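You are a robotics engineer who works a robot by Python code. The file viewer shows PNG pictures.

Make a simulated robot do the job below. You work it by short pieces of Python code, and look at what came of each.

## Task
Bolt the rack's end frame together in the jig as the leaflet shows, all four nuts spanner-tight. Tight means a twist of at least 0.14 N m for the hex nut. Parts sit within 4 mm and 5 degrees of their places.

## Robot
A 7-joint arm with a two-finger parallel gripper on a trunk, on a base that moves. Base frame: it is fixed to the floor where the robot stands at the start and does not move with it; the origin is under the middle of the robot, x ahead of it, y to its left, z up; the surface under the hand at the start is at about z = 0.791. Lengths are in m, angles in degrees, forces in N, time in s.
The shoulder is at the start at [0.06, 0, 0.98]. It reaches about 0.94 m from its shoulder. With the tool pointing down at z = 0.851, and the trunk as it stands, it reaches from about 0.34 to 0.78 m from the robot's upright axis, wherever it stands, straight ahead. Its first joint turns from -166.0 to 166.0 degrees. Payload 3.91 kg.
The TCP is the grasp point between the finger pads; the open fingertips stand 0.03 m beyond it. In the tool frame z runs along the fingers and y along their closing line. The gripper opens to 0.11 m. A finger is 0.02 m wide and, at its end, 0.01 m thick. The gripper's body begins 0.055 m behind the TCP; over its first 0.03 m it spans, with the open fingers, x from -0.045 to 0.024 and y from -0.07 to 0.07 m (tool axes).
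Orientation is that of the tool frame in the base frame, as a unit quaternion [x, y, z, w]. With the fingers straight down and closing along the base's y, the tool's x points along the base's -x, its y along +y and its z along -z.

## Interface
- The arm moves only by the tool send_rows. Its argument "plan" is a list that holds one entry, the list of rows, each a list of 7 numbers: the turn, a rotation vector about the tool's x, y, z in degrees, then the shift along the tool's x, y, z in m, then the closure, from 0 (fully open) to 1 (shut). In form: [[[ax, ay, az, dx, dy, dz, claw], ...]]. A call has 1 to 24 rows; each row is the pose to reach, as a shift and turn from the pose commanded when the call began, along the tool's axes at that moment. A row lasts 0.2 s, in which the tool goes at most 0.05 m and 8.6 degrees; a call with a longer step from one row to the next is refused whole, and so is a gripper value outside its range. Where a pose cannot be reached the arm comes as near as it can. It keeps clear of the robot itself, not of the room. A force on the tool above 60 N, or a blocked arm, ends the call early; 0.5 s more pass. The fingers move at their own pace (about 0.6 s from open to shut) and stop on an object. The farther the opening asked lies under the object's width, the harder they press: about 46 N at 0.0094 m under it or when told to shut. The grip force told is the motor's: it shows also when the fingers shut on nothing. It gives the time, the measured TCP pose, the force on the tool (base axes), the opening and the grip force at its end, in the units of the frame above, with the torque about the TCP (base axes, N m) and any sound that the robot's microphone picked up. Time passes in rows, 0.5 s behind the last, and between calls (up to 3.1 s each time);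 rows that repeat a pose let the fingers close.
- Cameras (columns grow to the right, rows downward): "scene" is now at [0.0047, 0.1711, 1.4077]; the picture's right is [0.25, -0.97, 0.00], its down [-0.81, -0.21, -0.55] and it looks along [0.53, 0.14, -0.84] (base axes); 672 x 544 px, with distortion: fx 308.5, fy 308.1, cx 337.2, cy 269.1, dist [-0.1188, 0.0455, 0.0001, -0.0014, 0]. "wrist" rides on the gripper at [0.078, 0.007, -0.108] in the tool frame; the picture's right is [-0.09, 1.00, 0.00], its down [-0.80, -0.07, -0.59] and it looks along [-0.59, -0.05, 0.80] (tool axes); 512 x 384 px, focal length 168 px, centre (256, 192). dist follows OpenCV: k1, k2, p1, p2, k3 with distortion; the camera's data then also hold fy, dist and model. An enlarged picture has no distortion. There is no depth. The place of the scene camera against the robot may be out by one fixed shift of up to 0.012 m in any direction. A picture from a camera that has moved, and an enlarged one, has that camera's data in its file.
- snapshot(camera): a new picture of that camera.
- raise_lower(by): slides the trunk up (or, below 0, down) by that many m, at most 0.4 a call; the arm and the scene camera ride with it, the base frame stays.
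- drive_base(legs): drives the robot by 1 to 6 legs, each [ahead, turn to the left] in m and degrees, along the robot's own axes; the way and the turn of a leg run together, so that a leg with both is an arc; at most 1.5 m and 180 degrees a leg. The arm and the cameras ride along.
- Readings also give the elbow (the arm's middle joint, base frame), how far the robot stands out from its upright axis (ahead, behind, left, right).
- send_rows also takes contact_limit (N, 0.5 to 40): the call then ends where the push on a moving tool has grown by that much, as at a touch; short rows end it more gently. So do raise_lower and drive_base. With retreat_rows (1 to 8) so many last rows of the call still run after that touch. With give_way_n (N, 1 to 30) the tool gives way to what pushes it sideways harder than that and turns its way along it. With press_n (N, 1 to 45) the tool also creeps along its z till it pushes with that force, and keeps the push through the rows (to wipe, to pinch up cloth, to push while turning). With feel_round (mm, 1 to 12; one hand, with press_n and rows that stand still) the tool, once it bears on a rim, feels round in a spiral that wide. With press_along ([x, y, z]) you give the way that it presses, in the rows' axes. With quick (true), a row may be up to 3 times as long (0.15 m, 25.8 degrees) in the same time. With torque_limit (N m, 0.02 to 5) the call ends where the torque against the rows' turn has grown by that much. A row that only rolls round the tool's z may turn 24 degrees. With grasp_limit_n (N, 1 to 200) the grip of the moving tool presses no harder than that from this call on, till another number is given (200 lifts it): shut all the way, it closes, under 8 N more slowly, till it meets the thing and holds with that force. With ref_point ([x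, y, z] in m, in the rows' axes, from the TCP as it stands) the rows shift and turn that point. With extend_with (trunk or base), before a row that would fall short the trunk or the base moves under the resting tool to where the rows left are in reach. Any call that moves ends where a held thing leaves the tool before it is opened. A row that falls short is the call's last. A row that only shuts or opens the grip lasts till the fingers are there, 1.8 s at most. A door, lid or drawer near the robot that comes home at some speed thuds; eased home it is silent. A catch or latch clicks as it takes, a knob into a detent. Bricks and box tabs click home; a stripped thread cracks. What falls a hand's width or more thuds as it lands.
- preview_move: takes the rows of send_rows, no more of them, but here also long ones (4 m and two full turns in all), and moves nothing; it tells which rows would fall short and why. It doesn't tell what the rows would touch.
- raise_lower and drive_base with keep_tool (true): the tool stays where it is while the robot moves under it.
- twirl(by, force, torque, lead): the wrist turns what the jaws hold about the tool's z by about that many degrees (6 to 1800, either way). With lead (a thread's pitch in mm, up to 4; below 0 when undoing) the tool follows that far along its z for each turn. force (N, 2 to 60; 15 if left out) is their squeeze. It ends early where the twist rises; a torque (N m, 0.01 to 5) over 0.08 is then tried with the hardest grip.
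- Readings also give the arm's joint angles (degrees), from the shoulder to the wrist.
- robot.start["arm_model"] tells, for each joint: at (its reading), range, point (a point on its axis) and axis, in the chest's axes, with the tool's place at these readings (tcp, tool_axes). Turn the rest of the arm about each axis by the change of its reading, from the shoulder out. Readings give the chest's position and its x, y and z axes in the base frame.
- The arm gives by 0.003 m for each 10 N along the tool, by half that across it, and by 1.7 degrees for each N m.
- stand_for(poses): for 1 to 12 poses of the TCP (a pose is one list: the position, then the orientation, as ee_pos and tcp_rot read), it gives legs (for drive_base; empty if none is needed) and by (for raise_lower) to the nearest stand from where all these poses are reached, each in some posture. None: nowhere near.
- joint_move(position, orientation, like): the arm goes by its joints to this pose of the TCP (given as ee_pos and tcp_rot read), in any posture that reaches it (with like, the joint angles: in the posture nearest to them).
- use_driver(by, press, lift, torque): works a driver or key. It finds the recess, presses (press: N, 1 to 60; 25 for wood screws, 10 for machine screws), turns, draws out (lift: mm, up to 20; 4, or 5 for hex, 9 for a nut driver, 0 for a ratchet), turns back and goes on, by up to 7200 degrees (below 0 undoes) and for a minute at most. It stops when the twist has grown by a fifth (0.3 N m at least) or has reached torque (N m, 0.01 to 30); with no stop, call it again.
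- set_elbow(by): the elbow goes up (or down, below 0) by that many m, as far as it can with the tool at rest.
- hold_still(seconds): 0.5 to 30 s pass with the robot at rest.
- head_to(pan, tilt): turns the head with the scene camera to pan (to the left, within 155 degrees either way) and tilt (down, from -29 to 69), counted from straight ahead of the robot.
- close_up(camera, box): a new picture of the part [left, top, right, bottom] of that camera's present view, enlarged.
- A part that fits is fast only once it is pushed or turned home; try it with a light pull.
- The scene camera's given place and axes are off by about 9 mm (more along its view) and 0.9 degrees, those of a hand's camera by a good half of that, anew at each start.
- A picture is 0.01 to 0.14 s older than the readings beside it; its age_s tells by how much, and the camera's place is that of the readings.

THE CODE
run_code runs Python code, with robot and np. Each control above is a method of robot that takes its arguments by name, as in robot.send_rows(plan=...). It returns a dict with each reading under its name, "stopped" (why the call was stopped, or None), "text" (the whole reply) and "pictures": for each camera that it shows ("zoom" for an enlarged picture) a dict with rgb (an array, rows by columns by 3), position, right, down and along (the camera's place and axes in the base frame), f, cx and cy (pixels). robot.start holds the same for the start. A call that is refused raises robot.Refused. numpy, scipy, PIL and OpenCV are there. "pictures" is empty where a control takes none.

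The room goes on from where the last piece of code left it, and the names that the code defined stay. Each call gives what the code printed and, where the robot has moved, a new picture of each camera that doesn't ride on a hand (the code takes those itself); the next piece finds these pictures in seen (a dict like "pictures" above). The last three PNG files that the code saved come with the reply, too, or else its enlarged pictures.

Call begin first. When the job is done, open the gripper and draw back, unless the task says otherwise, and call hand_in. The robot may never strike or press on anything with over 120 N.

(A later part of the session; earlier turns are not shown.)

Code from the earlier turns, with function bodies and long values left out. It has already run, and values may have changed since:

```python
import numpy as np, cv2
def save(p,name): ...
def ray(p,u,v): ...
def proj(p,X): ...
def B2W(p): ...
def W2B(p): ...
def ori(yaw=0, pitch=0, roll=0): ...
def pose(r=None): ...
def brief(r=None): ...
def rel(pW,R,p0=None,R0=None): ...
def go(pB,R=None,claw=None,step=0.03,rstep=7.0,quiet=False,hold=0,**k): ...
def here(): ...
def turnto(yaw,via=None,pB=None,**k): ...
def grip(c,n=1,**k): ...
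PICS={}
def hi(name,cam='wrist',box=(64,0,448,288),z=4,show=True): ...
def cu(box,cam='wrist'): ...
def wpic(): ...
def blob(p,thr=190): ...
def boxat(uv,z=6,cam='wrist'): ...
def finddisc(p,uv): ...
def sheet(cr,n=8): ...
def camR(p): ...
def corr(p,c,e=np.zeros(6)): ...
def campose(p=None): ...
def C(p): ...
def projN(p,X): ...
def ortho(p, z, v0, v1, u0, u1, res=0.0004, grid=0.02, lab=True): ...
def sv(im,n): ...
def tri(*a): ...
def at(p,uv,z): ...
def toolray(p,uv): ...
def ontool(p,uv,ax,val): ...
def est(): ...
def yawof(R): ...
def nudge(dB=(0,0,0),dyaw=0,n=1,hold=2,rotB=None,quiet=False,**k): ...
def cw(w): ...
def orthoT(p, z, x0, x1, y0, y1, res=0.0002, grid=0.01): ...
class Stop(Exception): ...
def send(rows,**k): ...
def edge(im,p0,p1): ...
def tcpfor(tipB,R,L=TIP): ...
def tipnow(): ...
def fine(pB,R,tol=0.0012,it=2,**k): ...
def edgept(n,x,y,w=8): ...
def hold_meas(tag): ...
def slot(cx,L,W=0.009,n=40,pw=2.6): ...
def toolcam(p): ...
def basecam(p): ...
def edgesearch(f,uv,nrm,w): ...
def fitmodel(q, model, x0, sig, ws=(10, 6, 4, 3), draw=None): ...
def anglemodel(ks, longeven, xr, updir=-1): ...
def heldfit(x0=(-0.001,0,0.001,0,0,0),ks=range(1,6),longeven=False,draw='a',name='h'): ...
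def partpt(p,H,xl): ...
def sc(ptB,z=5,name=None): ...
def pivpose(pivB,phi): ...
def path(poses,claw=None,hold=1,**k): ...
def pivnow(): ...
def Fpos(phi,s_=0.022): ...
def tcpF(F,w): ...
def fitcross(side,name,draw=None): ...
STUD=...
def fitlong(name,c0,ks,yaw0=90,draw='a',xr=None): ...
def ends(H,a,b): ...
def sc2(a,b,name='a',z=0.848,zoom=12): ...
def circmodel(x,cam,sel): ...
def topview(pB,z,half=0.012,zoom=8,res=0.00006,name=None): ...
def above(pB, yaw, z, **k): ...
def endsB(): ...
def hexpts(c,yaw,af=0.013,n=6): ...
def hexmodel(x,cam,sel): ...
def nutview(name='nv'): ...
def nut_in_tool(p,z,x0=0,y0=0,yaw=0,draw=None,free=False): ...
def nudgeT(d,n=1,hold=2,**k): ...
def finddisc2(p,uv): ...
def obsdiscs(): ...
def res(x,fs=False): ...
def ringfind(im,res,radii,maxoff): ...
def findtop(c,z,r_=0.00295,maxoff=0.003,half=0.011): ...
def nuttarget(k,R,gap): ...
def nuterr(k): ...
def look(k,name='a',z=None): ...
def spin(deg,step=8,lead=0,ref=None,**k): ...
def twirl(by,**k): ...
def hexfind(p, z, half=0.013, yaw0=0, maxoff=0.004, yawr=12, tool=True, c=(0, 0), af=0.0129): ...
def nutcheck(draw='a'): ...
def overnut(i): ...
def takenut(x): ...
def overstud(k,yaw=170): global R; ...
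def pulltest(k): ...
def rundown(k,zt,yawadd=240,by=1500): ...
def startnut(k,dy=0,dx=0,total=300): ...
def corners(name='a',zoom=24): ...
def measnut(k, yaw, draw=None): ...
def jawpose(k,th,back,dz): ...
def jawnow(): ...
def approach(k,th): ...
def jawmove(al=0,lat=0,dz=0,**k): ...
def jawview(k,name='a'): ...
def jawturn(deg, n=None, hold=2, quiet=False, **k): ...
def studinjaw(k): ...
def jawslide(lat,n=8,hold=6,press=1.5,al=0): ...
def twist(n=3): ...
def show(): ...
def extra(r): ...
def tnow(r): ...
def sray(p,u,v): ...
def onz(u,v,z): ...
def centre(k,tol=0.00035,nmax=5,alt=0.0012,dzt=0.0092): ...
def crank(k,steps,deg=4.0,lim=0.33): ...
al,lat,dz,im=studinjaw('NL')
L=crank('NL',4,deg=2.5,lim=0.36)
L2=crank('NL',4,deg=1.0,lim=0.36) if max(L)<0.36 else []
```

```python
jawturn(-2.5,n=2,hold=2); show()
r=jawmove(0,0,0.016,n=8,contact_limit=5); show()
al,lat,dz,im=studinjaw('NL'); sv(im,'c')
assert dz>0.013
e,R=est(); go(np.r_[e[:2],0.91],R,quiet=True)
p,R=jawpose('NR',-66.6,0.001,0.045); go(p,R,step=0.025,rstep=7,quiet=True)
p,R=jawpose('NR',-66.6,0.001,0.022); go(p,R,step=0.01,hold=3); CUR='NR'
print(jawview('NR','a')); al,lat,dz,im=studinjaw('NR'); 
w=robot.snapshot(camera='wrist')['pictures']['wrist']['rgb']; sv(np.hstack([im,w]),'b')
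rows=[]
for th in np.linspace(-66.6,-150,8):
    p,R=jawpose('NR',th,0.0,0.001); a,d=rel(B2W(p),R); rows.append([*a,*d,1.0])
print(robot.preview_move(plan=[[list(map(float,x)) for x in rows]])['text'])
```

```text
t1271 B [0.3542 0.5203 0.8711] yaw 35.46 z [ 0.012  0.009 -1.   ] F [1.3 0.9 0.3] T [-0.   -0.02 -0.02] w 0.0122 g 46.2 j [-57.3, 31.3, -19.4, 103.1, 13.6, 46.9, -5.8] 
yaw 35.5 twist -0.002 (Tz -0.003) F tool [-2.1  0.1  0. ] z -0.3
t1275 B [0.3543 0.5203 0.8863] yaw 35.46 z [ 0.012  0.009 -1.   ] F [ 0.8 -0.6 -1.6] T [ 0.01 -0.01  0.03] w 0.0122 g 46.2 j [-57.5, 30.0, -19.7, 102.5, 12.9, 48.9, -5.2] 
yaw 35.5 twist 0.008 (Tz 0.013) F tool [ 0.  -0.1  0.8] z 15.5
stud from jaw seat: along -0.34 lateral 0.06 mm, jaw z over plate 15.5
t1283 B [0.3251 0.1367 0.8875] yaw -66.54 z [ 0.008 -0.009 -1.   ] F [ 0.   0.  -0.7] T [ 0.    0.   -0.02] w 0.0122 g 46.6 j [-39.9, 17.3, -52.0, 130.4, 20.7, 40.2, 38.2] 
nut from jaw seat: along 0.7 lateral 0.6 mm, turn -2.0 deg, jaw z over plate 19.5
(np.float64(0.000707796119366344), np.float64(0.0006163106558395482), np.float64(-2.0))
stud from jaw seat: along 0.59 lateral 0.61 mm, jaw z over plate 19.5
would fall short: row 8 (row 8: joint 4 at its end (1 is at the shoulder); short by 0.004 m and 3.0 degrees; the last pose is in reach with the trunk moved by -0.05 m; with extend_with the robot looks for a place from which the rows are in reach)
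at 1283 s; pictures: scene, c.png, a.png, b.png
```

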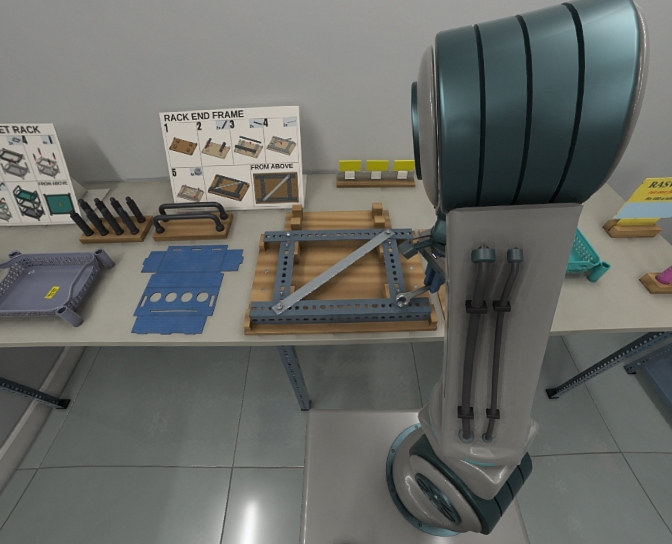

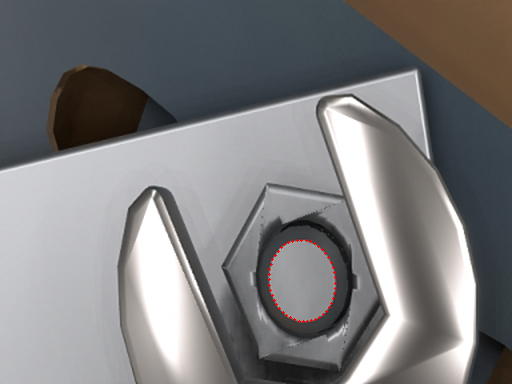

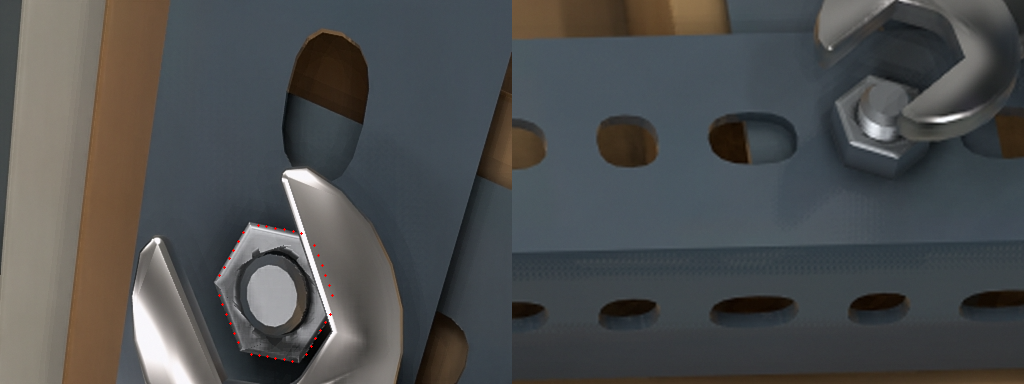

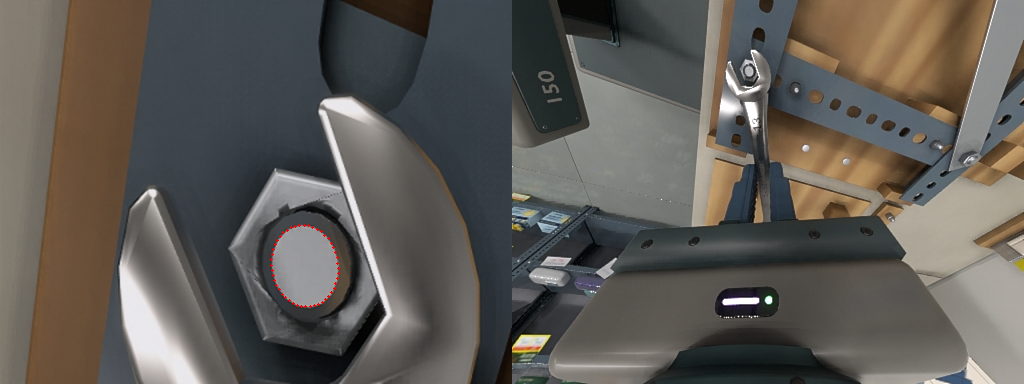

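```python
e,R=est(); go(np.r_[e[:2],0.93],R,quiet=True)
go([0.36,0.20,0.95],ori(90,-1),step=0.025,hold=2)
PICS['trayw']=robot.snapshot(camera='wrist')['pictures']['wrist']; sv(PICS['trayw']['rgb'],'b')
go([0.36,0.40,0.95],ori(60,-1),step=0.03,hold=2)
PICS['trays']=sc(np.array([0.33,0.10,0.82]),4,'a')
print([k for k in PICS]); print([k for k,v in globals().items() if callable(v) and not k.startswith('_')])
```

```text
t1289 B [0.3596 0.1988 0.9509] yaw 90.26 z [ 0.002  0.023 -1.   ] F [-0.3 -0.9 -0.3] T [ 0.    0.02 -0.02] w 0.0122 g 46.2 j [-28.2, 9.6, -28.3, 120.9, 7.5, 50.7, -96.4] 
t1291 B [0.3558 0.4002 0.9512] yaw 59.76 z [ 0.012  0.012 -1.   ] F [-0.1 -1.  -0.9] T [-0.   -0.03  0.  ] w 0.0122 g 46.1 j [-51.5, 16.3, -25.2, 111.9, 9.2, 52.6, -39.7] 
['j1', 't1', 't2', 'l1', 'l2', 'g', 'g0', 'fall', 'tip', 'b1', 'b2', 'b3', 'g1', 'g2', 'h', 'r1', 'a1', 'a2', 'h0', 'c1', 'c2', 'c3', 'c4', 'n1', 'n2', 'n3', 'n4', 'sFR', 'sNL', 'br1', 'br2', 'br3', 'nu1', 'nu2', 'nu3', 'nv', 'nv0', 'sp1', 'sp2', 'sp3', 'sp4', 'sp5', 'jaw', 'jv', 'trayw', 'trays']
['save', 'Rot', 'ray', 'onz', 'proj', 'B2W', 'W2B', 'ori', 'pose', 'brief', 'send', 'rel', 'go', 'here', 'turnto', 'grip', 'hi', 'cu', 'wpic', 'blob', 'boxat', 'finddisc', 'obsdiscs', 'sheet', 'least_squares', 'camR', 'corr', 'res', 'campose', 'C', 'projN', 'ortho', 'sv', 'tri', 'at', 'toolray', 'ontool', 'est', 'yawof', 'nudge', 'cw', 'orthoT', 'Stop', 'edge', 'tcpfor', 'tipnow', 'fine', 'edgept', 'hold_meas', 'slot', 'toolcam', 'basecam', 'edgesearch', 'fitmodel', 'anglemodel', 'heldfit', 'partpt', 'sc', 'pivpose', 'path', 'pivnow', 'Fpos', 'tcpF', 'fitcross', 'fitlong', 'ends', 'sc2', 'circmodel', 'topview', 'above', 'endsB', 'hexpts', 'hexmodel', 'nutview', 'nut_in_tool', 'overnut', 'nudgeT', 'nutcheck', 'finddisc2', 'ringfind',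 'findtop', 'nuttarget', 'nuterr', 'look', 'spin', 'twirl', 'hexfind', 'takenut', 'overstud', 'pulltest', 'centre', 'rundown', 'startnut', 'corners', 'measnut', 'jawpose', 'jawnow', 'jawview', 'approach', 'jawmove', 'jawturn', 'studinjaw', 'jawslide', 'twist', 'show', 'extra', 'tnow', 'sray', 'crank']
at 1291 s; pictures: scene, b.png, a.png
```

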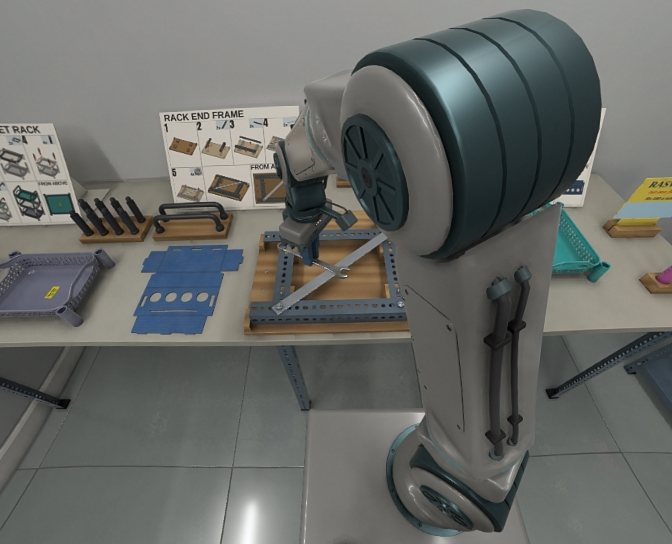

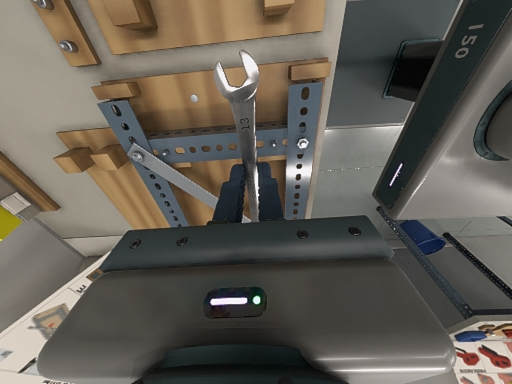

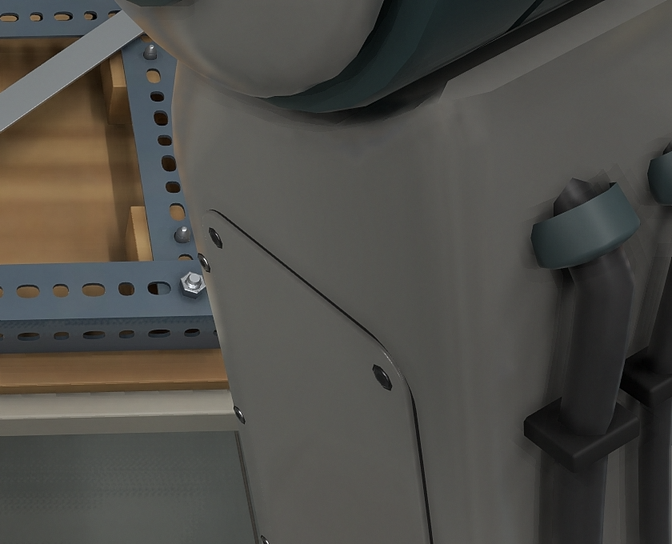

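```python
go([0.48,0.54,0.95],ori(60,-1),step=0.03,hold=2)
PICS['trays']=sc(np.array([0.33,0.10,0.82]),5,'a')
```

```text
t1293 B [0.4818 0.5416 0.9492] yaw 60.33 z [ 0.007  0.017 -1.   ] F [-0.   0.6 -0.6] T [0.   0.02 0.01] w 0.0122 g 46.1 j [-47.9, 42.3, -21.4, 69.8, 15.8, 69.8, -35.5] 
at 1293 s; pictures: scene, a.png
```

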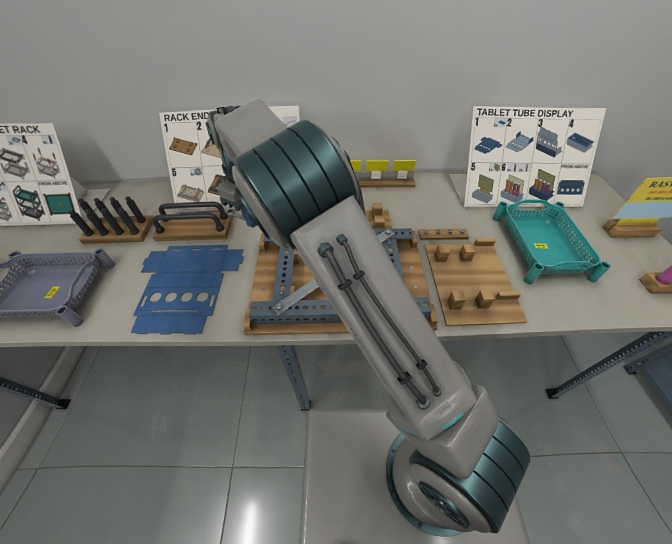

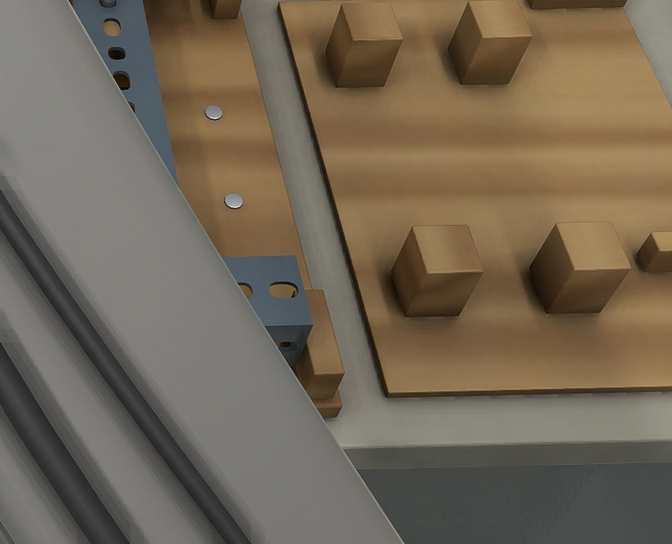

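```python
def onz(p,u,v,z):
    o,d=ray(p,u,v); return o+d*(z-o[2])/d[2]
for bot,top in (((410,316),(426,272)),((459,315),(483,271)),((547,313),(577,270))):
  for zb in (0.785,0.790):
    b=at('trays',bot,zb)
    zs=np.arange(0.79,0.87,0.0005); er=[np.linalg.norm(at('trays',top,z)[:2]-b[:2]) for z in zs]
    print(b,'top z',zs[np.argmin(er)].round(4),min(er).round(4))
print(at('trays',(412,226),0.83),at('trays',(467,225),0.83))
print('end block',at('trays',(313,376),0.825),at('trays',(311,324),0.8373),at('trays',(298,257),0.8373))
```

```text
[0.3227 0.0498 0.785 ] top z 0.822 0.003
[0.3196 0.0521 0.79  ] top z 0.827 0.003
[0.3226 0.0248 0.785 ] top z 0.824 0.0006
[0.3195 0.0273 0.79  ] top z 0.8285 0.0006
[ 0.3226 -0.0201  0.785 ] top z 0.824 0.0006
[ 0.3195 -0.0173  0.79  ] top z 0.829 0.0005
[0.3465 0.0555 0.83  ] [0.3463 0.0282 0.83  ]
end block [0.267  0.1215 0.825 ] [0.2872 0.1208 0.8373] [0.3247 0.1185 0.8373]
at 1293 s; pictures: none, as the robot has not moved
```

```python
p,R=jawpose('NR',-65.0,0.001,0.06); go(p,R,step=0.03,rstep=7,quiet=True)
p,R=jawpose('NR',-65.0,0.001,0.022); go(p,R,step=0.01,hold=3); CUR='NR'
al,lat,dz,im=studinjaw('NR')
jawmove(al-0.0015,lat-0.0002,-(dz-0.0105),n=6,hold=3,contact_limit=3)
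al,lat,dz,im=centre('NR'); print(jawview('NR','a')); sv(im,'b')
```

```text
t1299 B [0.3294 0.1383 0.8941] yaw -65.00 z [ 0.008 -0.016 -1.   ] F [-0.2  0.  -0.4] T [0.   0.01 0.01] w 0.0122 g 45.9 j [-47.0, 19.7, -60.1, 129.5, 24.5, 42.4, 33.3] 
stud from jaw seat: along 1.04 lateral -1.23 mm, jaw z over plate 24.8
t1301 B [0.329  0.1392 0.8791] yaw -65.00 z [ 0.008 -0.016 -1.   ] F [ 0.7  0.6 -0.9] T [ 0.02  0.04 -0.01] w 0.0122 g 45.4 j [-44.3, 21.4, -57.5, 130.5, 27.2, 40.3, 30.9] 
stud from jaw seat: along 0.87 lateral -0.18 mm, jaw z over plate 10.1
stud from jaw seat: along 0.89 lateral -0.33 mm, jaw z over plate 9.8
stud from jaw seat: along 1.64 lateral 1.59 mm, jaw z over plate 9.0
stud from jaw seat: along 0.64 lateral 0.49 mm, jaw z over plate 9.1
nut from jaw seat: along 0.7 lateral 0.5 mm, turn 0.0 deg, jaw z over plate 9.1
(np.float64(0.0007139001619310497), np.float64(0.0005064300168332717), np.float64(0.0))
at 1304 s; pictures: scene, a.png, b.png
```

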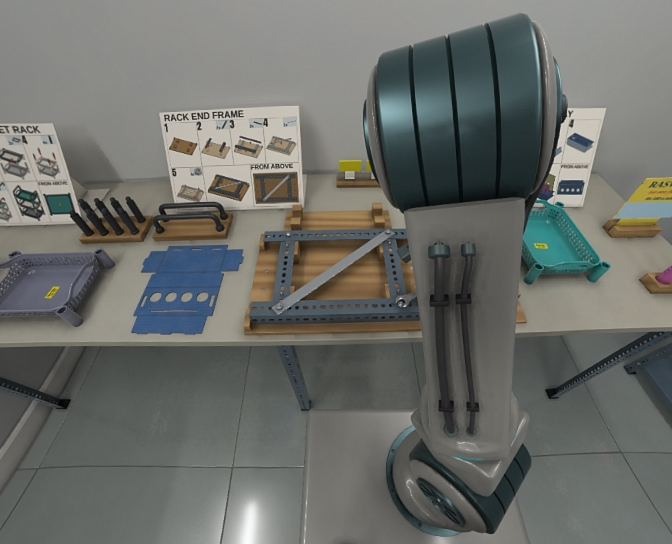

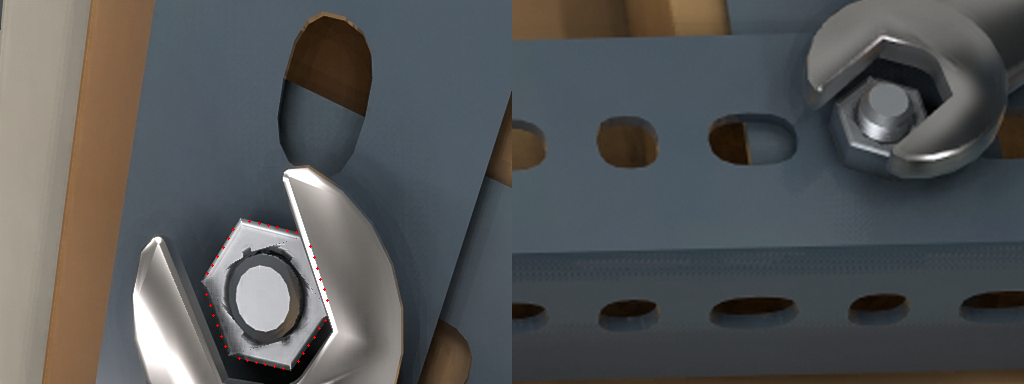

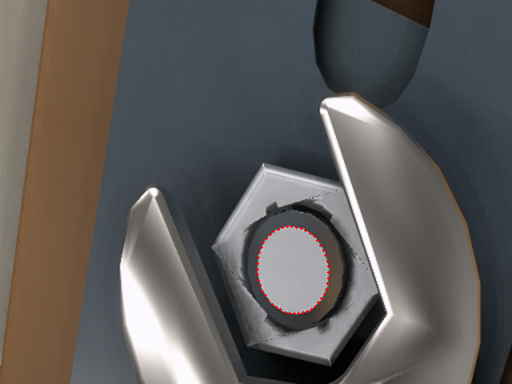

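```python
def puton(k,lat,dz,al):
    r=jawmove(al-0.0012,lat-0.0001,-(dz-0.0012),n=14,contact_limit=1.8)
    al,lat,dz,im=studinjaw(k)
    for i in range(4):
        if dz<0.0025: break
        d=lat-0.0001; d=np.sign(d)*max(abs(d),0.0004)
        jawslide(d,al=min(0,al-0.001),n=10,hold=8); al,lat,dz,im=studinjaw(k)
    return al,lat,dz,im
al,lat,dz,im=puton('NR',lat,dz,al); show(); print(jawview('NR','a')); sv(im,'b')
```

```text
t1306 B [0.3291 0.1377 0.875 ] yaw -65.00 z [ 0.006 -0.015 -1.   ] F [-0.4  0.3  0.4] T [ 0.05  0.01 -0.01] w 0.0122 g 45.8 j [-43.3, 22.0, -56.7, 130.5, 28.0, 39.9, 30.0] STOP: stopped in row 5: the force on the tool changed by as much as was asked; the commanded pose now lies on the row's line, as far along as the tool got
stud from jaw seat: along 2.03 lateral -0.15 mm, jaw z over plate 6.8
t1310 B [0.3289 0.1379 0.8748] yaw -65.10 z [ 0.006 -0.015 -1.   ] F [ 0.8 -0.2  1.6] T [ 0.08  0.07 -0.02] w 0.0122 g 45.9 j [-43.2, 22.0, -56.6, 130.5, 28.0, 40.0, 30.0] 
[0.16, -0.21, 0.87]
stud from jaw seat: along 1.71 lateral -0.25 mm, jaw z over plate 6.6
t1314 B [0.3284 0.1382 0.8704] yaw -65.00 z [ 0.008 -0.016 -1.   ] F [-0.4 -1.  -0.4] T [0.01 0.03 0.02] w 0.0122 g 46.1 j [-42.3, 22.7, -55.6, 130.8, 29.0, 39.0, 29.1] 
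[0.11, 0.0, -0.82]
stud from jaw seat: along 2.21 lateral 0.03 mm, jaw z over plate 0.7
yaw -65.0 twist -0.006 (Tz 0.023) F tool [ 0.1 -0.4  0.5] z 0.6
nut from jaw seat: along 2.2 lateral 0.4 mm, turn 1.0 deg, jaw z over plate 0.6
(np.float64(0.002211530265862474), np.float64(0.000407043818709726), np.float64(1.0))
at 1315 s; pictures: scene, a.png, b.png
```

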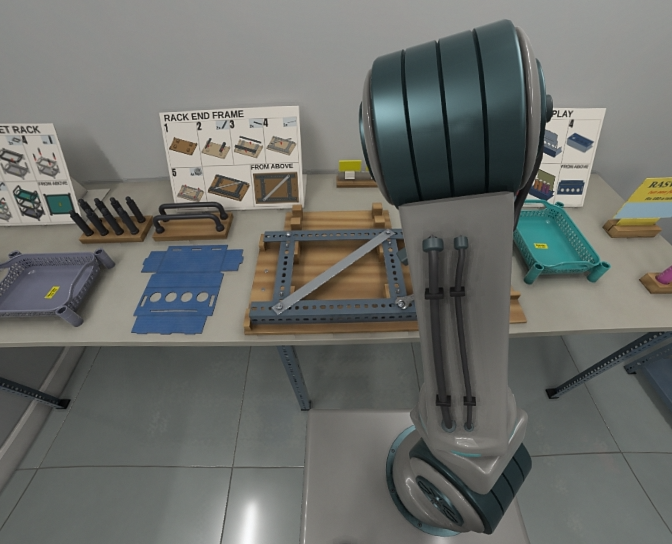

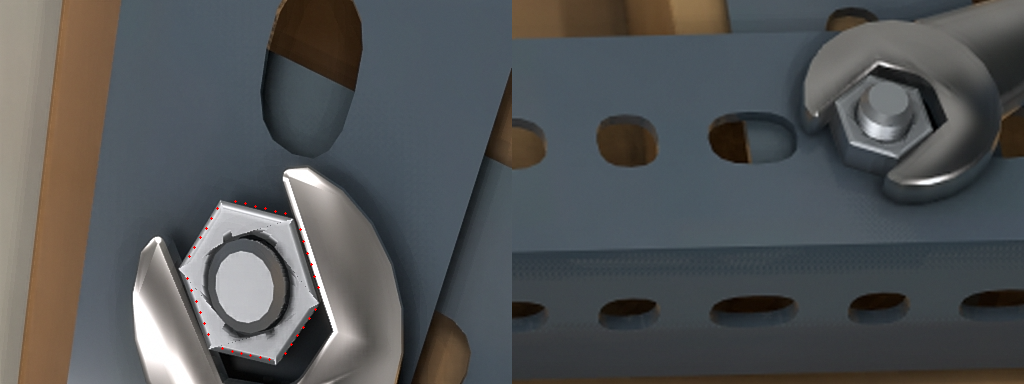

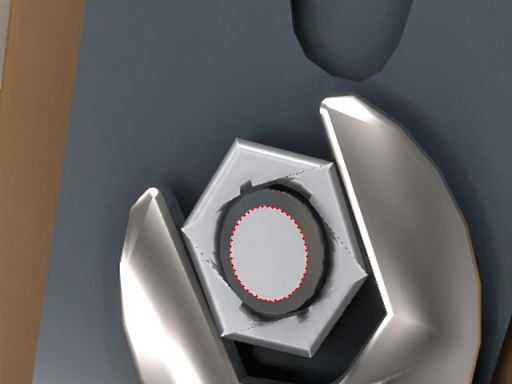

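```python
jawmove(0.0016,0,0.0011,n=2); show()
L=crank('NR',11,deg=4.0); show(); print(jawview('NR','a')); brief()
```

```text
t1316 B [0.3278 0.138  0.8693] yaw -65.26 z [ 0.009 -0.014 -1.   ] F [ 1.5  0.3 -1.3] T [-0.02 -0.08 -0.17] w 0.0122 g 46.8 j [-42.7, 22.4, -55.9, 131.1, 28.8, 38.8, 29.6] 
yaw -65.1 twist 0.008 (Tz -0.067) F tool [0.3 1.  1.1] z 1.5
yaw -68.8 tnow 0.045 F tool [0.3 1.1 1.1] dz 0.6
yaw -73.0 tnow -0.016 F tool [0.1 0.2 0.1] dz 1.1
yaw -77.2 tnow -0.066 F tool [-0.1  1.4  1. ] dz 0.7
yaw -81.0 tnow 0.067 F tool [-0.7  0.5  1.1] dz 0.2
yaw -84.9 tnow 0.023 F tool [-0.4 -0.7  2.6] dz 0.4
yaw -88.9 tnow 0.018 F tool [-3.6  0.3 -1. ] dz 0.9
yaw -92.8 tnow 0.017 F tool [-0.6 -1.6 -0.1] dz 0.6
yaw -97.1 tnow 0.011 F tool [1.  0.6 0.9] dz 0.2
yaw -101.0 tnow 0.065 F tool [ 0.3 -0.2  2.2] dz 0.1
yaw -105.0 tnow 0.090 F tool [2.  1.1 2.8] dz -0.2
yaw -108.8 tnow 0.132 F tool [-2.5 -2.6  0.2] dz 0.8
yaw -108.9 twist 0.066 (Tz 0.240) F tool [-1.8 -2.2  1.1] z 0.9
nut from jaw seat: along 0.4 lateral -0.3 mm, turn -5.0 deg, jaw z over plate 0.9
(np.float64(0.00044016782976342734), np.float64(-0.0002512885878496883), np.float64(-5.0))
t1331 B [0.271  0.1332 0.8698] yaw -108.80 z [-0.01  -0.015 -1.   ] F [-3.2 -0.5 -0.4] T [ 0.02 -0.    0.27] w 0.0122 g 46.3 j [-57.0, 22.2, -73.3, 140.1, 33.9, 38.5, 64.5]
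at 1331 s; pictures: scene, a.png
```

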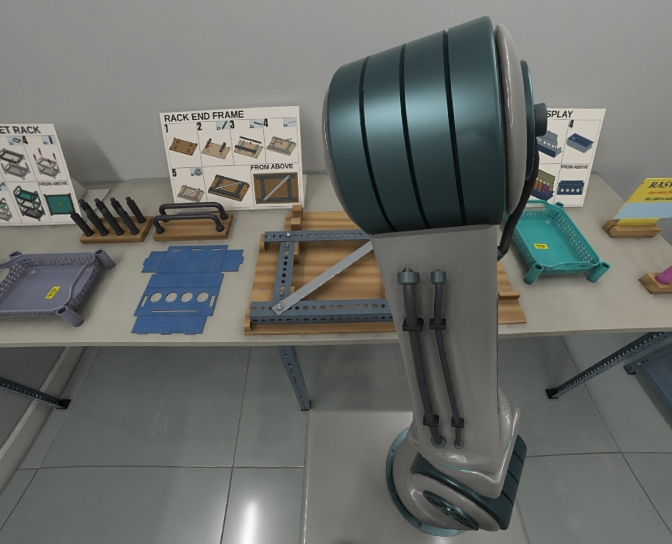

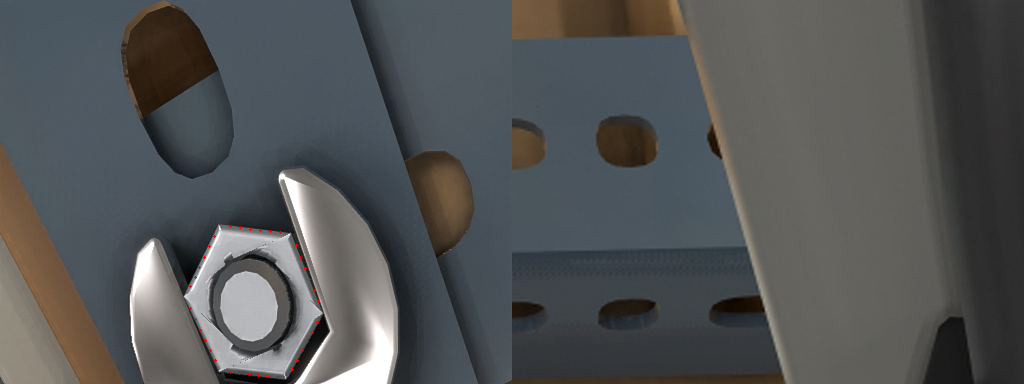

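```python
jawturn(-3.5,n=2,hold=2); show()
r=jawmove(0,0,0.018,n=8,contact_limit=5)
al,lat,dz,im=studinjaw('NR'); assert dz>0.015
y=yawof(est()[1]); jawturn(-(-43.9-y),n=12,hold=2)
al,lat,dz,im=studinjaw('NR')
jawmove(al-0.0015,lat-0.0002,-(dz-0.0105),n=6,hold=3,contact_limit=3)
al,lat,dz,im=centre('NR'); print(jawview('NR','a')); sv(im,'b')
```

```text
t1332 B [0.2756 0.1316 0.8684] yaw -105.38 z [-0.012 -0.015 -1.   ] F [-2.2  1.7 -1. ] T [-0.03  0.04  0.13] w 0.0122 g 46.2 j [-55.3, 22.2, -71.7, 139.1, 33.1, 38.8, 61.7] 
yaw -105.5 twist -0.012 (Tz 0.123) F tool [-0.2 -1.8  0.7] z 0.2
t1336 B [0.2771 0.133  0.8866] yaw -105.72 z [-0.01  -0.018 -1.   ] F [ 0.3  0.2 -0.6] T [-0.   -0.01  0.01] w 0.0122 g 46.1 j [-60.8, 20.4, -77.1, 138.3, 29.4, 41.2, 65.5] 
stud from jaw seat: along -0.43 lateral -0.68 mm, jaw z over plate 18.1
t1339 B [0.3503 0.1568 0.8885] yaw -43.50 z [ 0.014 -0.021 -1.   ] F [ 0.1 -0.1 -1.3] T [-0.04  0.01 -0.03] w 0.0122 g 46.1 j [-41.3, 20.5, -50.7, 126.7, 22.8, 41.2, 17.1] 
stud from jaw seat: along 0.69 lateral 0.19 mm, jaw z over plate 18.6
t1341 B [0.3517 0.1546 0.8804] yaw -43.64 z [ 0.014 -0.021 -1.   ] F [-0.5 -0.5 -0.8] T [0.   0.01 0.  ] w 0.0122 g 45.8 j [-41.2, 22.1, -51.1, 126.9, 25.2, 40.6, 14.8] 
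stud from jaw seat: along 2.11 lateral 0.65 mm, jaw z over plate 11.0
stud from jaw seat: along 0.77 lateral 0.26 mm, jaw z over plate 8.8
nut from jaw seat: along 0.7 lateral 0.2 mm, turn 0.0 deg, jaw z over plate 8.8
(np.float64(0.0007211790931406965), np.float64(0.00015127856259038462), np.float64(0.0))
at 1342 s; pictures: scene, a.png, b.png
```

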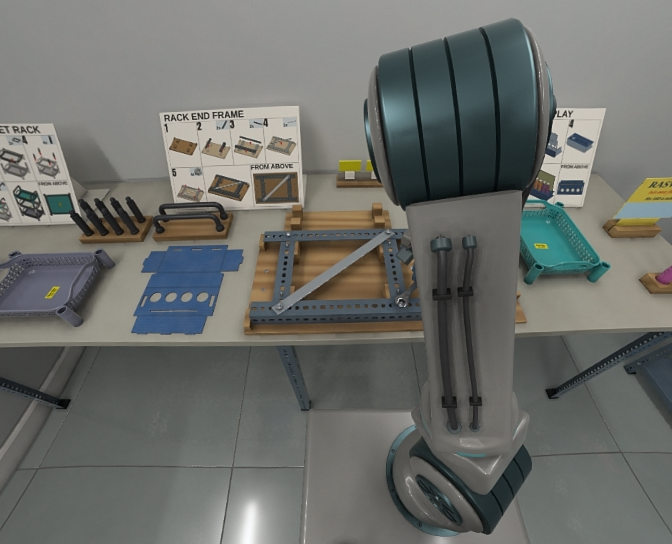

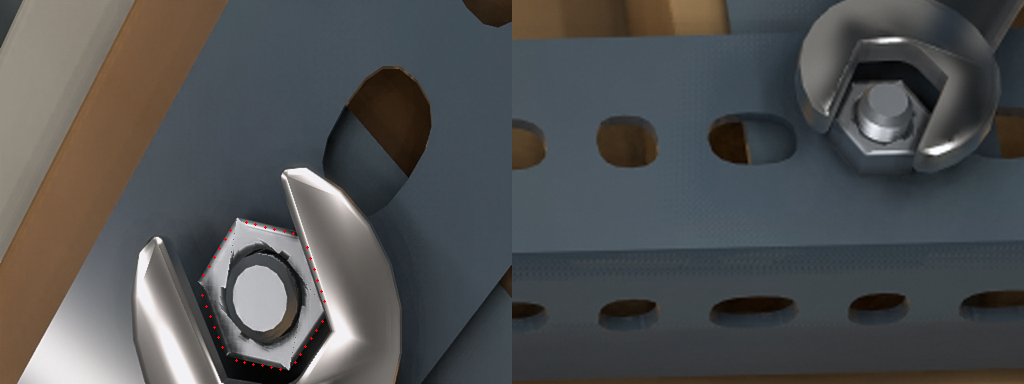

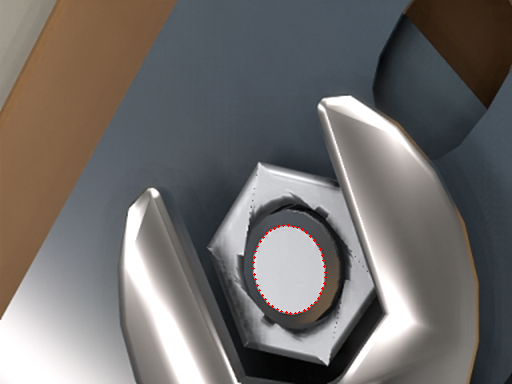

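```python
al,lat,dz,im=puton('NR',lat,dz,al); show(); print(jawview('NR','a')); sv(im,'b')
```

```text
t1344 B [0.3529 0.1567 0.876 ] yaw -43.50 z [ 0.012 -0.017 -1.   ] F [-0.2  0.3 -0.9] T [ 0.03  0.05 -0.01] w 0.0122 g 45.7 j [-40.8, 22.5, -50.5, 127.2, 25.8, 40.1, 14.5] STOP: stopped in row 8: the force on the tool changed by as much as was asked; the commanded pose now lies on the row's line, as far along as the tool got
stud from jaw seat: along 0.84 lateral -0.49 mm, jaw z over plate 7.4
t1348 B [0.351  0.1565 0.8685] yaw -43.97 z [ 0.011 -0.014 -1.   ] F [1.9 0.8 2.2] T [ 0.11  0.08 -0.08] w 0.0122 g 46.7 j [-39.6, 23.1, -49.4, 127.6, 27.0, 39.2, 13.5] 
[0.33, 0.79, -0.33]
stud from jaw seat: along 0.86 lateral 0.23 mm, jaw z over plate 0.2
yaw -43.7 twist 0.015 (Tz -0.040) F tool [-0.2  0.7 -0.6] z 0.2
nut from jaw seat: along 0.7 lateral 0.6 mm, turn 1.0 deg, jaw z over plate 0.2
(np.float64(0.0006798832627502129), np.float64(0.0006111239737299452), np.float64(1.0))
at 1350 s; pictures: scene, a.png, b.png
```

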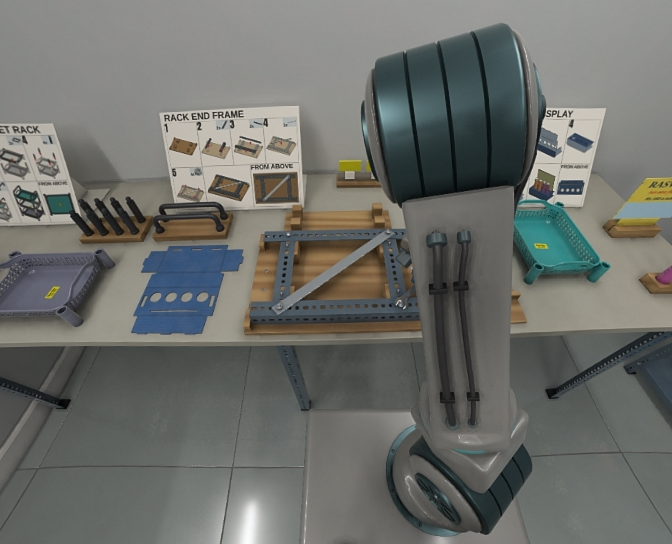

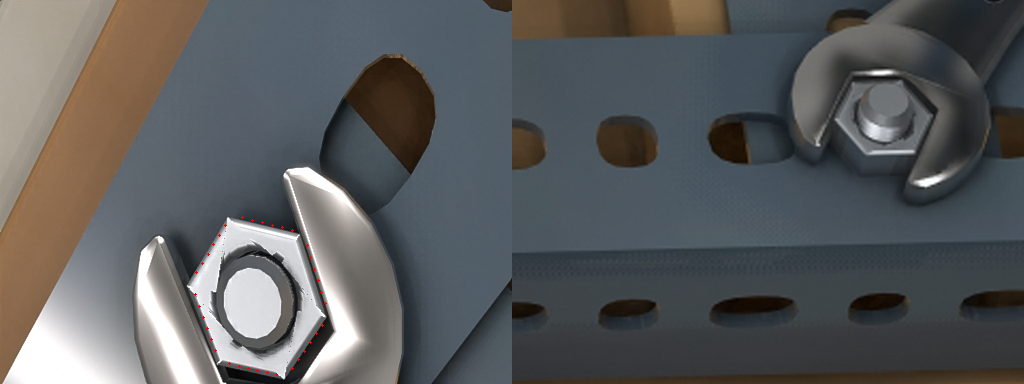

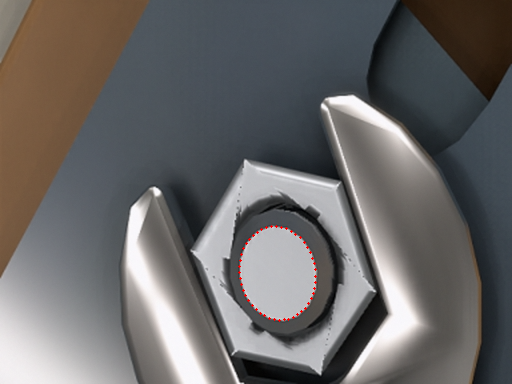

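```python
jawmove(0.0003,0,0.0016,n=2); show()
L=crank('NR',12,deg=3.0,lim=0.36); show()
if max(L)<0.36: L2=crank('NR',5,deg=1.0,lim=0.36); print(np.mean(L2))
show(); print(jawview('NR','a')); brief()
```

```text
t1351 B [0.3513 0.1568 0.8693] yaw -43.75 z [ 0.013 -0.018 -1.   ] F [-0.7 -0.4 -1.1] T [ 0.05 -0.01  0.  ] w 0.0122 g 45.6 j [-40.0, 23.0, -49.7, 127.7, 26.7, 39.1, 13.8] 
yaw -43.7 twist 0.002 (Tz -0.010) F tool [0.4 0.2 0.6] z 0.1
yaw -46.8 tnow 0.077 F tool [0.8 2.  1.6] dz 1.0
yaw -50.0 tnow 0.213 F tool [0.5 3.9 0.2] dz 1.7
yaw -52.7 tnow 0.194 F tool [-2.4  2.6 -1.2] dz 1.0
yaw -55.9 tnow 0.191 F tool [-1.5  3.1  1. ] dz 1.0
yaw -59.0 tnow 0.205 F tool [-0.7  3.  -0.6] dz 0.7
yaw -61.8 tnow 0.118 F tool [ 1.9  1.7 -1.9] dz 1.6
yaw -65.0 tnow 0.120 F tool [0.4 3.4 2.2] dz 1.0
yaw -67.8 tnow 0.273 F tool [0.3 3.4 1. ] dz 0.4
yaw -70.8 tnow 0.203 F tool [ 1.   2.4 -0.4] dz 1.3
yaw -73.6 tnow 0.178 F tool [ 2.   1.  -1.2] dz 1.0
yaw -76.5 tnow 0.252 F tool [ 2.1  1.7 -0.3] dz 0.8
yaw -79.5 tnow 0.165 F tool [3.3 1.9 0.8] dz 0.2
yaw -79.7 twist 0.027 (Tz -0.093) F tool [2.  1.5 0.6] z 0.5
yaw -80.6 tnow 0.221 F tool [-0.7  1.7  2.6] dz 0.5
yaw -81.5 tnow 0.199 F tool [-1.1  2.3  1.7] dz 0.4
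yaw -82.3 tnow 0.255 F tool [0.4 1.9 1.2] dz 0.0
yaw -83.5 tnow 0.235 F tool [-0.9  0.5 -0.1] dz 0.7
yaw -84.5 tnow 0.257 F tool [-4.3  1.5  2.5] dz 0.5
0.23333905253435483
yaw -84.7 twist 0.118 (Tz 0.083) F tool [-3.2  0.6  1.7] z 0.5
nut from jaw seat: along 1.3 lateral 0.1 mm, turn -3.0 deg, jaw z over plate 0.5
(np.float64(0.0012857389874916492), np.float64(5.379505545040729e-05), np.float64(-3.0))
t1373 B [0.3039 0.1314 0.8692] yaw -84.68 z [ 0.002 -0.028 -1.   ] F [ 1.1 -3.4 -1.7] T [-0.11 -0.04 -0.01] w 0.0122 g 46.1 j [-49.5, 22.3, -64.6, 134.9, 30.6, 38.7, 45.2]
at 1373 s; pictures: scene, a.png
```

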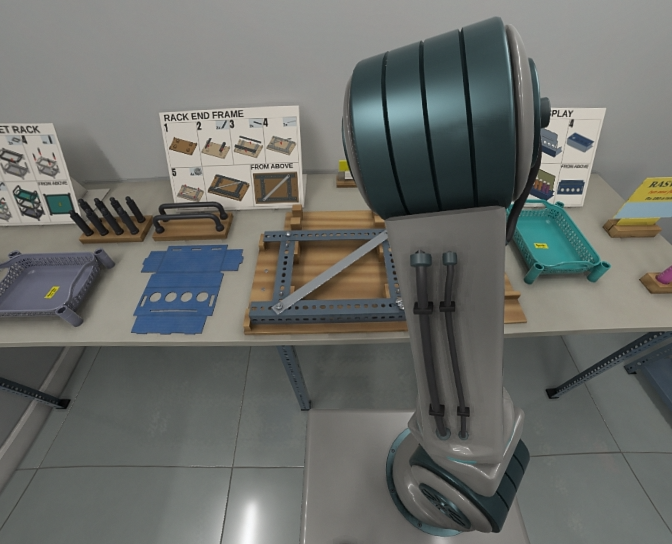

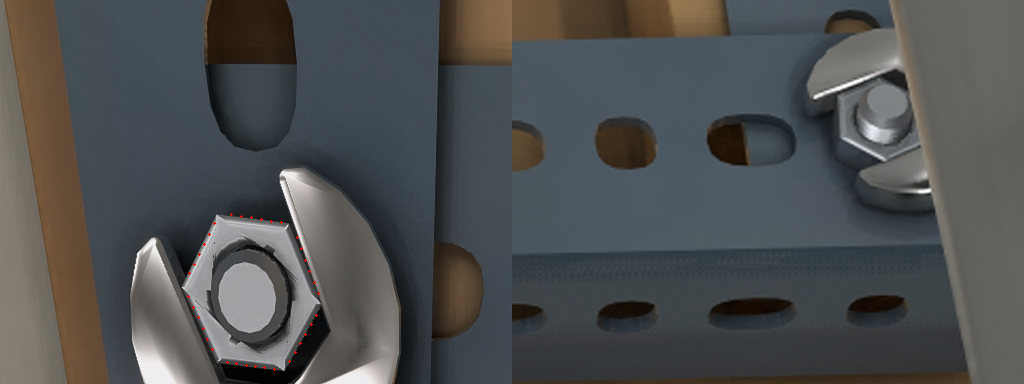

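```python
jawturn(-2.5,n=2,hold=2); show()
r=jawmove(0,0,0.018,n=8,contact_limit=5)
al,lat,dz,im=studinjaw('NR'); assert dz>0.014
e,R=est(); go(np.r_[e[:2],0.91],R,quiet=True)
p,R=jawpose('FR',29,0.001,0.045); go(p,R,step=0.025,rstep=7,quiet=True)
p,R=jawpose('FR',29,0.001,0.022); go(p,R,step=0.01,hold=3); CUR='FR'
al,lat,dz,im=studinjaw('FR')
jawmove(al-0.0015,lat-0.0002,-(dz-0.0105),n=6,hold=3,contact_limit=3)
al,lat,dz,im=centre('FR'); print(jawview('FR','a')); sv(im,'b')
```

```text
t1374 B [0.3065 0.1312 0.8703] yaw -82.32 z [ 0.001 -0.021 -1.   ] F [ 0.8 -0.9 -0.6] T [-0.02 -0.01  0.07] w 0.0122 g 46.5 j [-48.1, 22.4, -63.2, 134.4, 30.7, 38.9, 42.9] 
yaw -82.4 twist 0.005 (Tz 0.077) F tool [-0.2 -0.9  0.9] z 1.6
t1378 B [0.3066 0.1332 0.8883] yaw -82.48 z [ 0.003 -0.02  -1.   ] F [-0.4  0.2 -1. ] T [0.01 0.03 0.01] w 0.0122 g 46.3 j [-52.4, 20.0, -67.4, 133.5, 26.6, 41.3, 46.6] 
stud from jaw seat: along 0.26 lateral -0.34 mm, jaw z over plate 19.6
t1384 B [0.588  0.2474 0.8932] yaw 28.97 z [ 0.008  0.01  -1.   ] F [0.2 0.9 0.2] T [0.04 0.01 0.01] w 0.0122 g 45.8 j [-21.9, 46.4, -26.2, 73.7, 21.4, 64.1, -37.1] 
stud from jaw seat: along 1.13 lateral 0.39 mm, jaw z over plate 22.5
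t1386 B [0.5873 0.248  0.8835] yaw 28.97 z [ 0.008  0.01  -1.   ] F [ 0.   0.1 -1.2] T [-0.01 -0.02  0.01] w 0.0122 g 45.7 j [-21.7, 47.1, -25.8, 74.2, 21.6, 62.9, -37.3] 
stud from jaw seat: along 0.93 lateral 0.79 mm, jaw z over plate 12.4
stud from jaw seat: along 0.57 lateral -0.18 mm, jaw z over plate 9.1
stud from jaw seat: along 1.49 lateral 0.53 mm, jaw z over plate 10.0
nut from jaw seat: along 1.8 lateral 0.8 mm, turn 0.0 deg, jaw z over plate 10.0
(np.float64(0.0018483286777146474), np.float64(0.0008484412875274454), np.float64(0.0))
at 1388 s; pictures: scene, a.png, b.png
```

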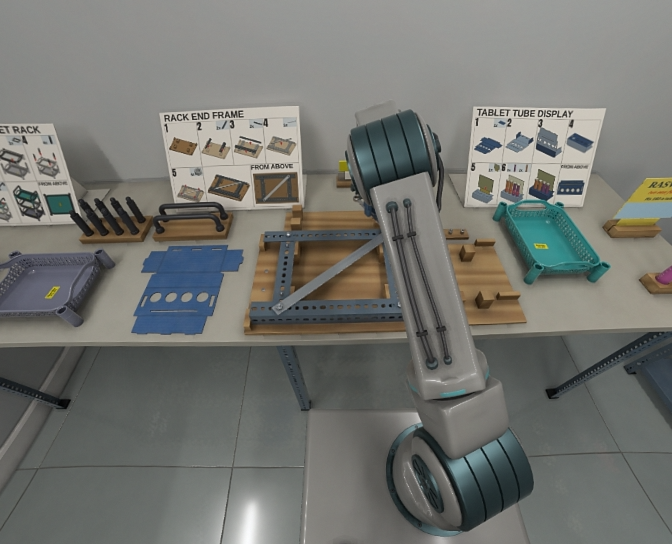

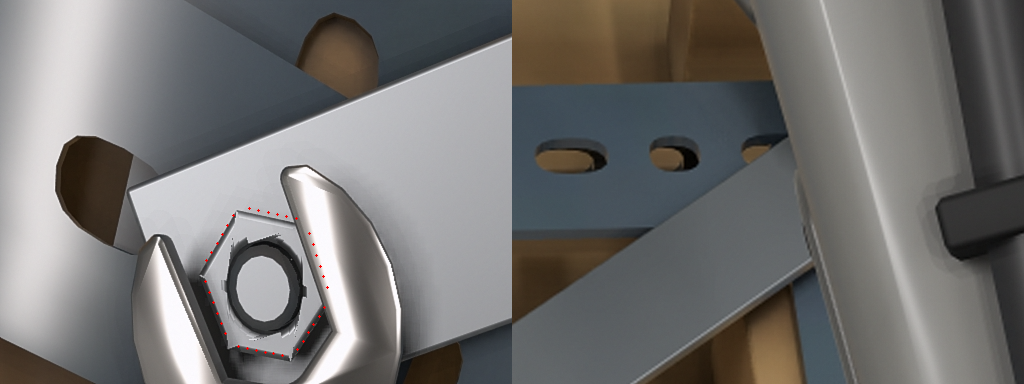

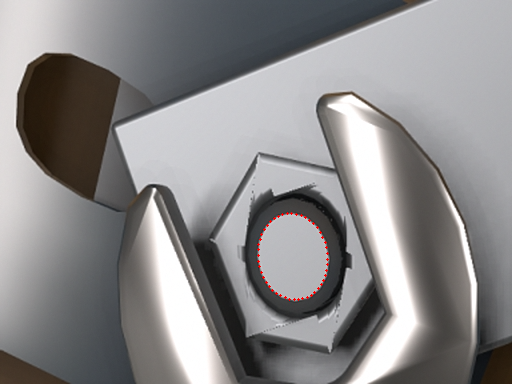

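```python
al,lat,dz,im=puton('FR',lat,dz,al); show(); sv(im,'b')
if dz<0.0025:
    jawmove(max(al-0.0006,0),0,0.0013-dz,n=2); show()
    L=crank('FR',2,deg=2.0,lim=0.36); L=crank('FR',5,deg=1.2,lim=0.36); print(np.mean(L)); show()
print(jawview('FR','a'))
```

```text
t1390 B [0.5893 0.2483 0.8763] yaw 28.97 z [ 0.007  0.009 -1.   ] F [-0.1  0.5 -0.1] T [ 0.    0.07 -0.01] w 0.0122 g 46.1 j [-21.5, 47.6, -25.6, 74.3, 21.7, 62.3, -37.3] STOP: stopped in row 8: the force on the tool changed by as much as was asked; the commanded pose now lies on the row's line, as far along as the tool got
stud from jaw seat: along 1.11 lateral 1.28 mm, jaw z over plate 5.8
t1394 B [0.5884 0.2488 0.8704] yaw 29.12 z [ 0.008  0.003 -1.   ] F [-0.3 -0.6  2.3] T [-0.15  0.18  0.  ] w 0.0122 g 46.0 j [-21.8, 48.0, -25.5, 74.8, 21.5, 61.4, -37.2] 
[0.19, -0.25, -0.34]
stud from jaw seat: along 1.59 lateral -0.07 mm, jaw z over plate -0.6
yaw 29.1 twist 0.023 (Tz 0.027) F tool [ 0.1 -0.1 -1.6] z -0.7
t1397 B [0.5875 0.2482 0.8706] yaw 29.23 z [ 0.015  0.007 -1.   ] F [-0.  -0.9 -1.4] T [-0.02 -0.02  0.01] w 0.0122 g 45.6 j [-21.7, 47.6, -25.4, 75.2, 21.6, 61.0, -37.4] 
yaw 29.2 twist 0.004 (Tz 0.040) F tool [-0.  -0.5  1.1] z 0.3
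yaw 27.1 tnow -0.105 F tool [-0.7 -2.4  0.2] dz 0.7
yaw 25.3 tnow 0.188 F tool [0.3 0.2 0.7] dz -0.3
yaw 23.8 tnow 0.222 F tool [ 0.  -0.4  1.8] dz -0.3
yaw 23.1 tnow 0.234 F tool [-2.6 -1.3  0. ] dz -0.2
yaw 21.5 tnow 0.261 F tool [-1.5 -0.1 -0.4] dz -0.5
yaw 20.2 tnow 0.165 F tool [-1.2 -0.   1.5] dz -0.5
yaw 19.3 tnow 0.246 F tool [-1.9 -0.4  0.3] dz 0.3
0.22569283920088185
yaw 19.1 twist 0.171 (Tz 0.180) F tool [-0.9 -0.1 -0.1] z 0.2
nut from jaw seat: along 0.9 lateral -0.6 mm, turn -4.0 deg, jaw z over plate 0.2
(np.float64(0.000903784619984144), np.float64(-0.000599370400439465), np.float64(-4.0))
at 1407 s; pictures: scene, b.png, a.png
```

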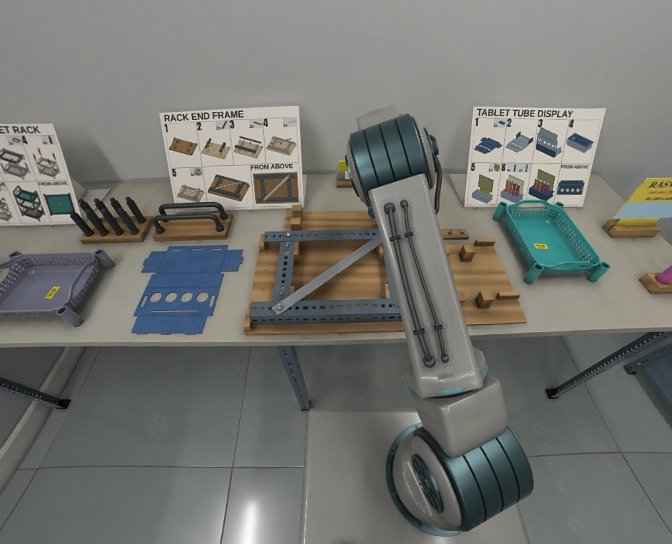

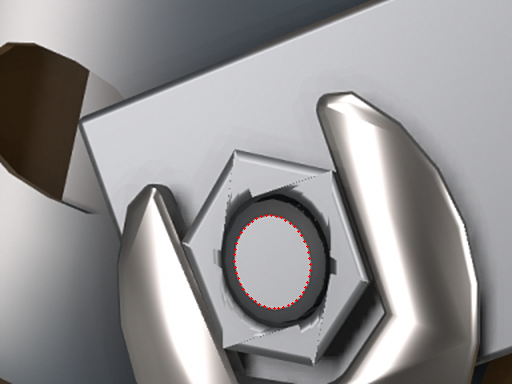

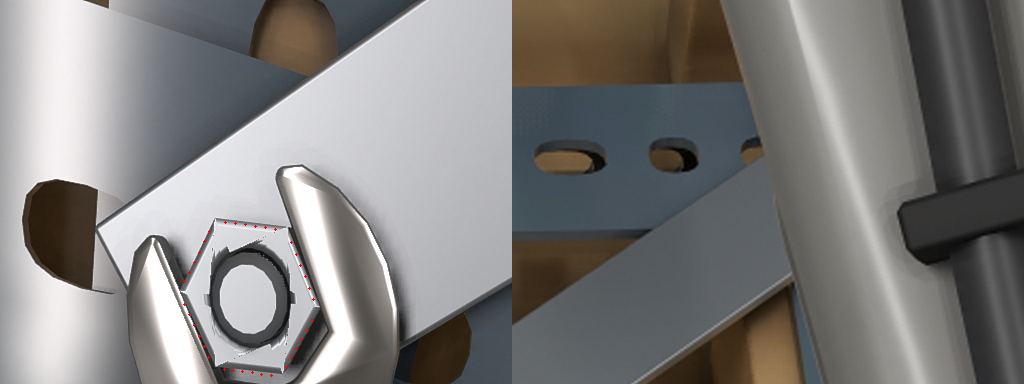

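```python
jawturn(-2.5,n=2,hold=2); show()
r=jawmove(0,0,0.018,n=8,contact_limit=5)
al,lat,dz,im=studinjaw('FR'); assert dz>0.014
e,R=est(); go(np.r_[e[:2],0.92],R,quiet=True)
go([0.6320,0.0101,0.92],ori(72.1),step=0.025,quiet=True)
go([0.6320,0.0101,0.865],ori(72.1),step=0.015,hold=2,contact_limit=4)
w=robot.snapshot(camera='wrist')['pictures']['wrist']['rgb']; sv(w,'b'); z=sc(np.array([0.63,0.01,0.80]),4,'a')
sv(np.hstack([cv2.resize(PICS[k]['rgb'],(512,384)) for k in ('sp1','sp2')]),'c')
```

```text
t1408 B [0.592  0.2386 0.8721] yaw 21.18 z [ 0.015  0.006 -1.   ] F [-0.6 -1.5 -0.3] T [-0.   -0.03  0.07] w 0.0122 g 46.1 j [-21.4, 48.4, -26.8, 74.1, 22.7, 61.8, -30.8] 
yaw 21.2 twist 0.007 (Tz 0.030) F tool [ 0.  -0.3  0.8] z 0.4
t1412 B [0.5912 0.2398 0.8895] yaw 21.65 z [ 0.015  0.006 -1.   ] F [-0.3 -1.  -0.8] T [ 0.    0.   -0.02] w 0.0122 g 45.8 j [-21.5, 47.1, -26.9, 73.2, 22.0, 63.8, -30.6] 
stud from jaw seat: along 1.22 lateral -0.92 mm, jaw z over plate 18.4
t1418 B [0.6326 0.0099 0.8623] yaw 72.18 z [-0.004 -0.    -1.   ] F [ 0.  -0.6 -1.6] T [0.01 0.03 0.02] w 0.0122 g 46.1 j [6.5, 59.7, -17.0, 50.2, 15.3, 72.1, -94.0]
at 1418 s; pictures: scene, b.png, a.png, c.png
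```

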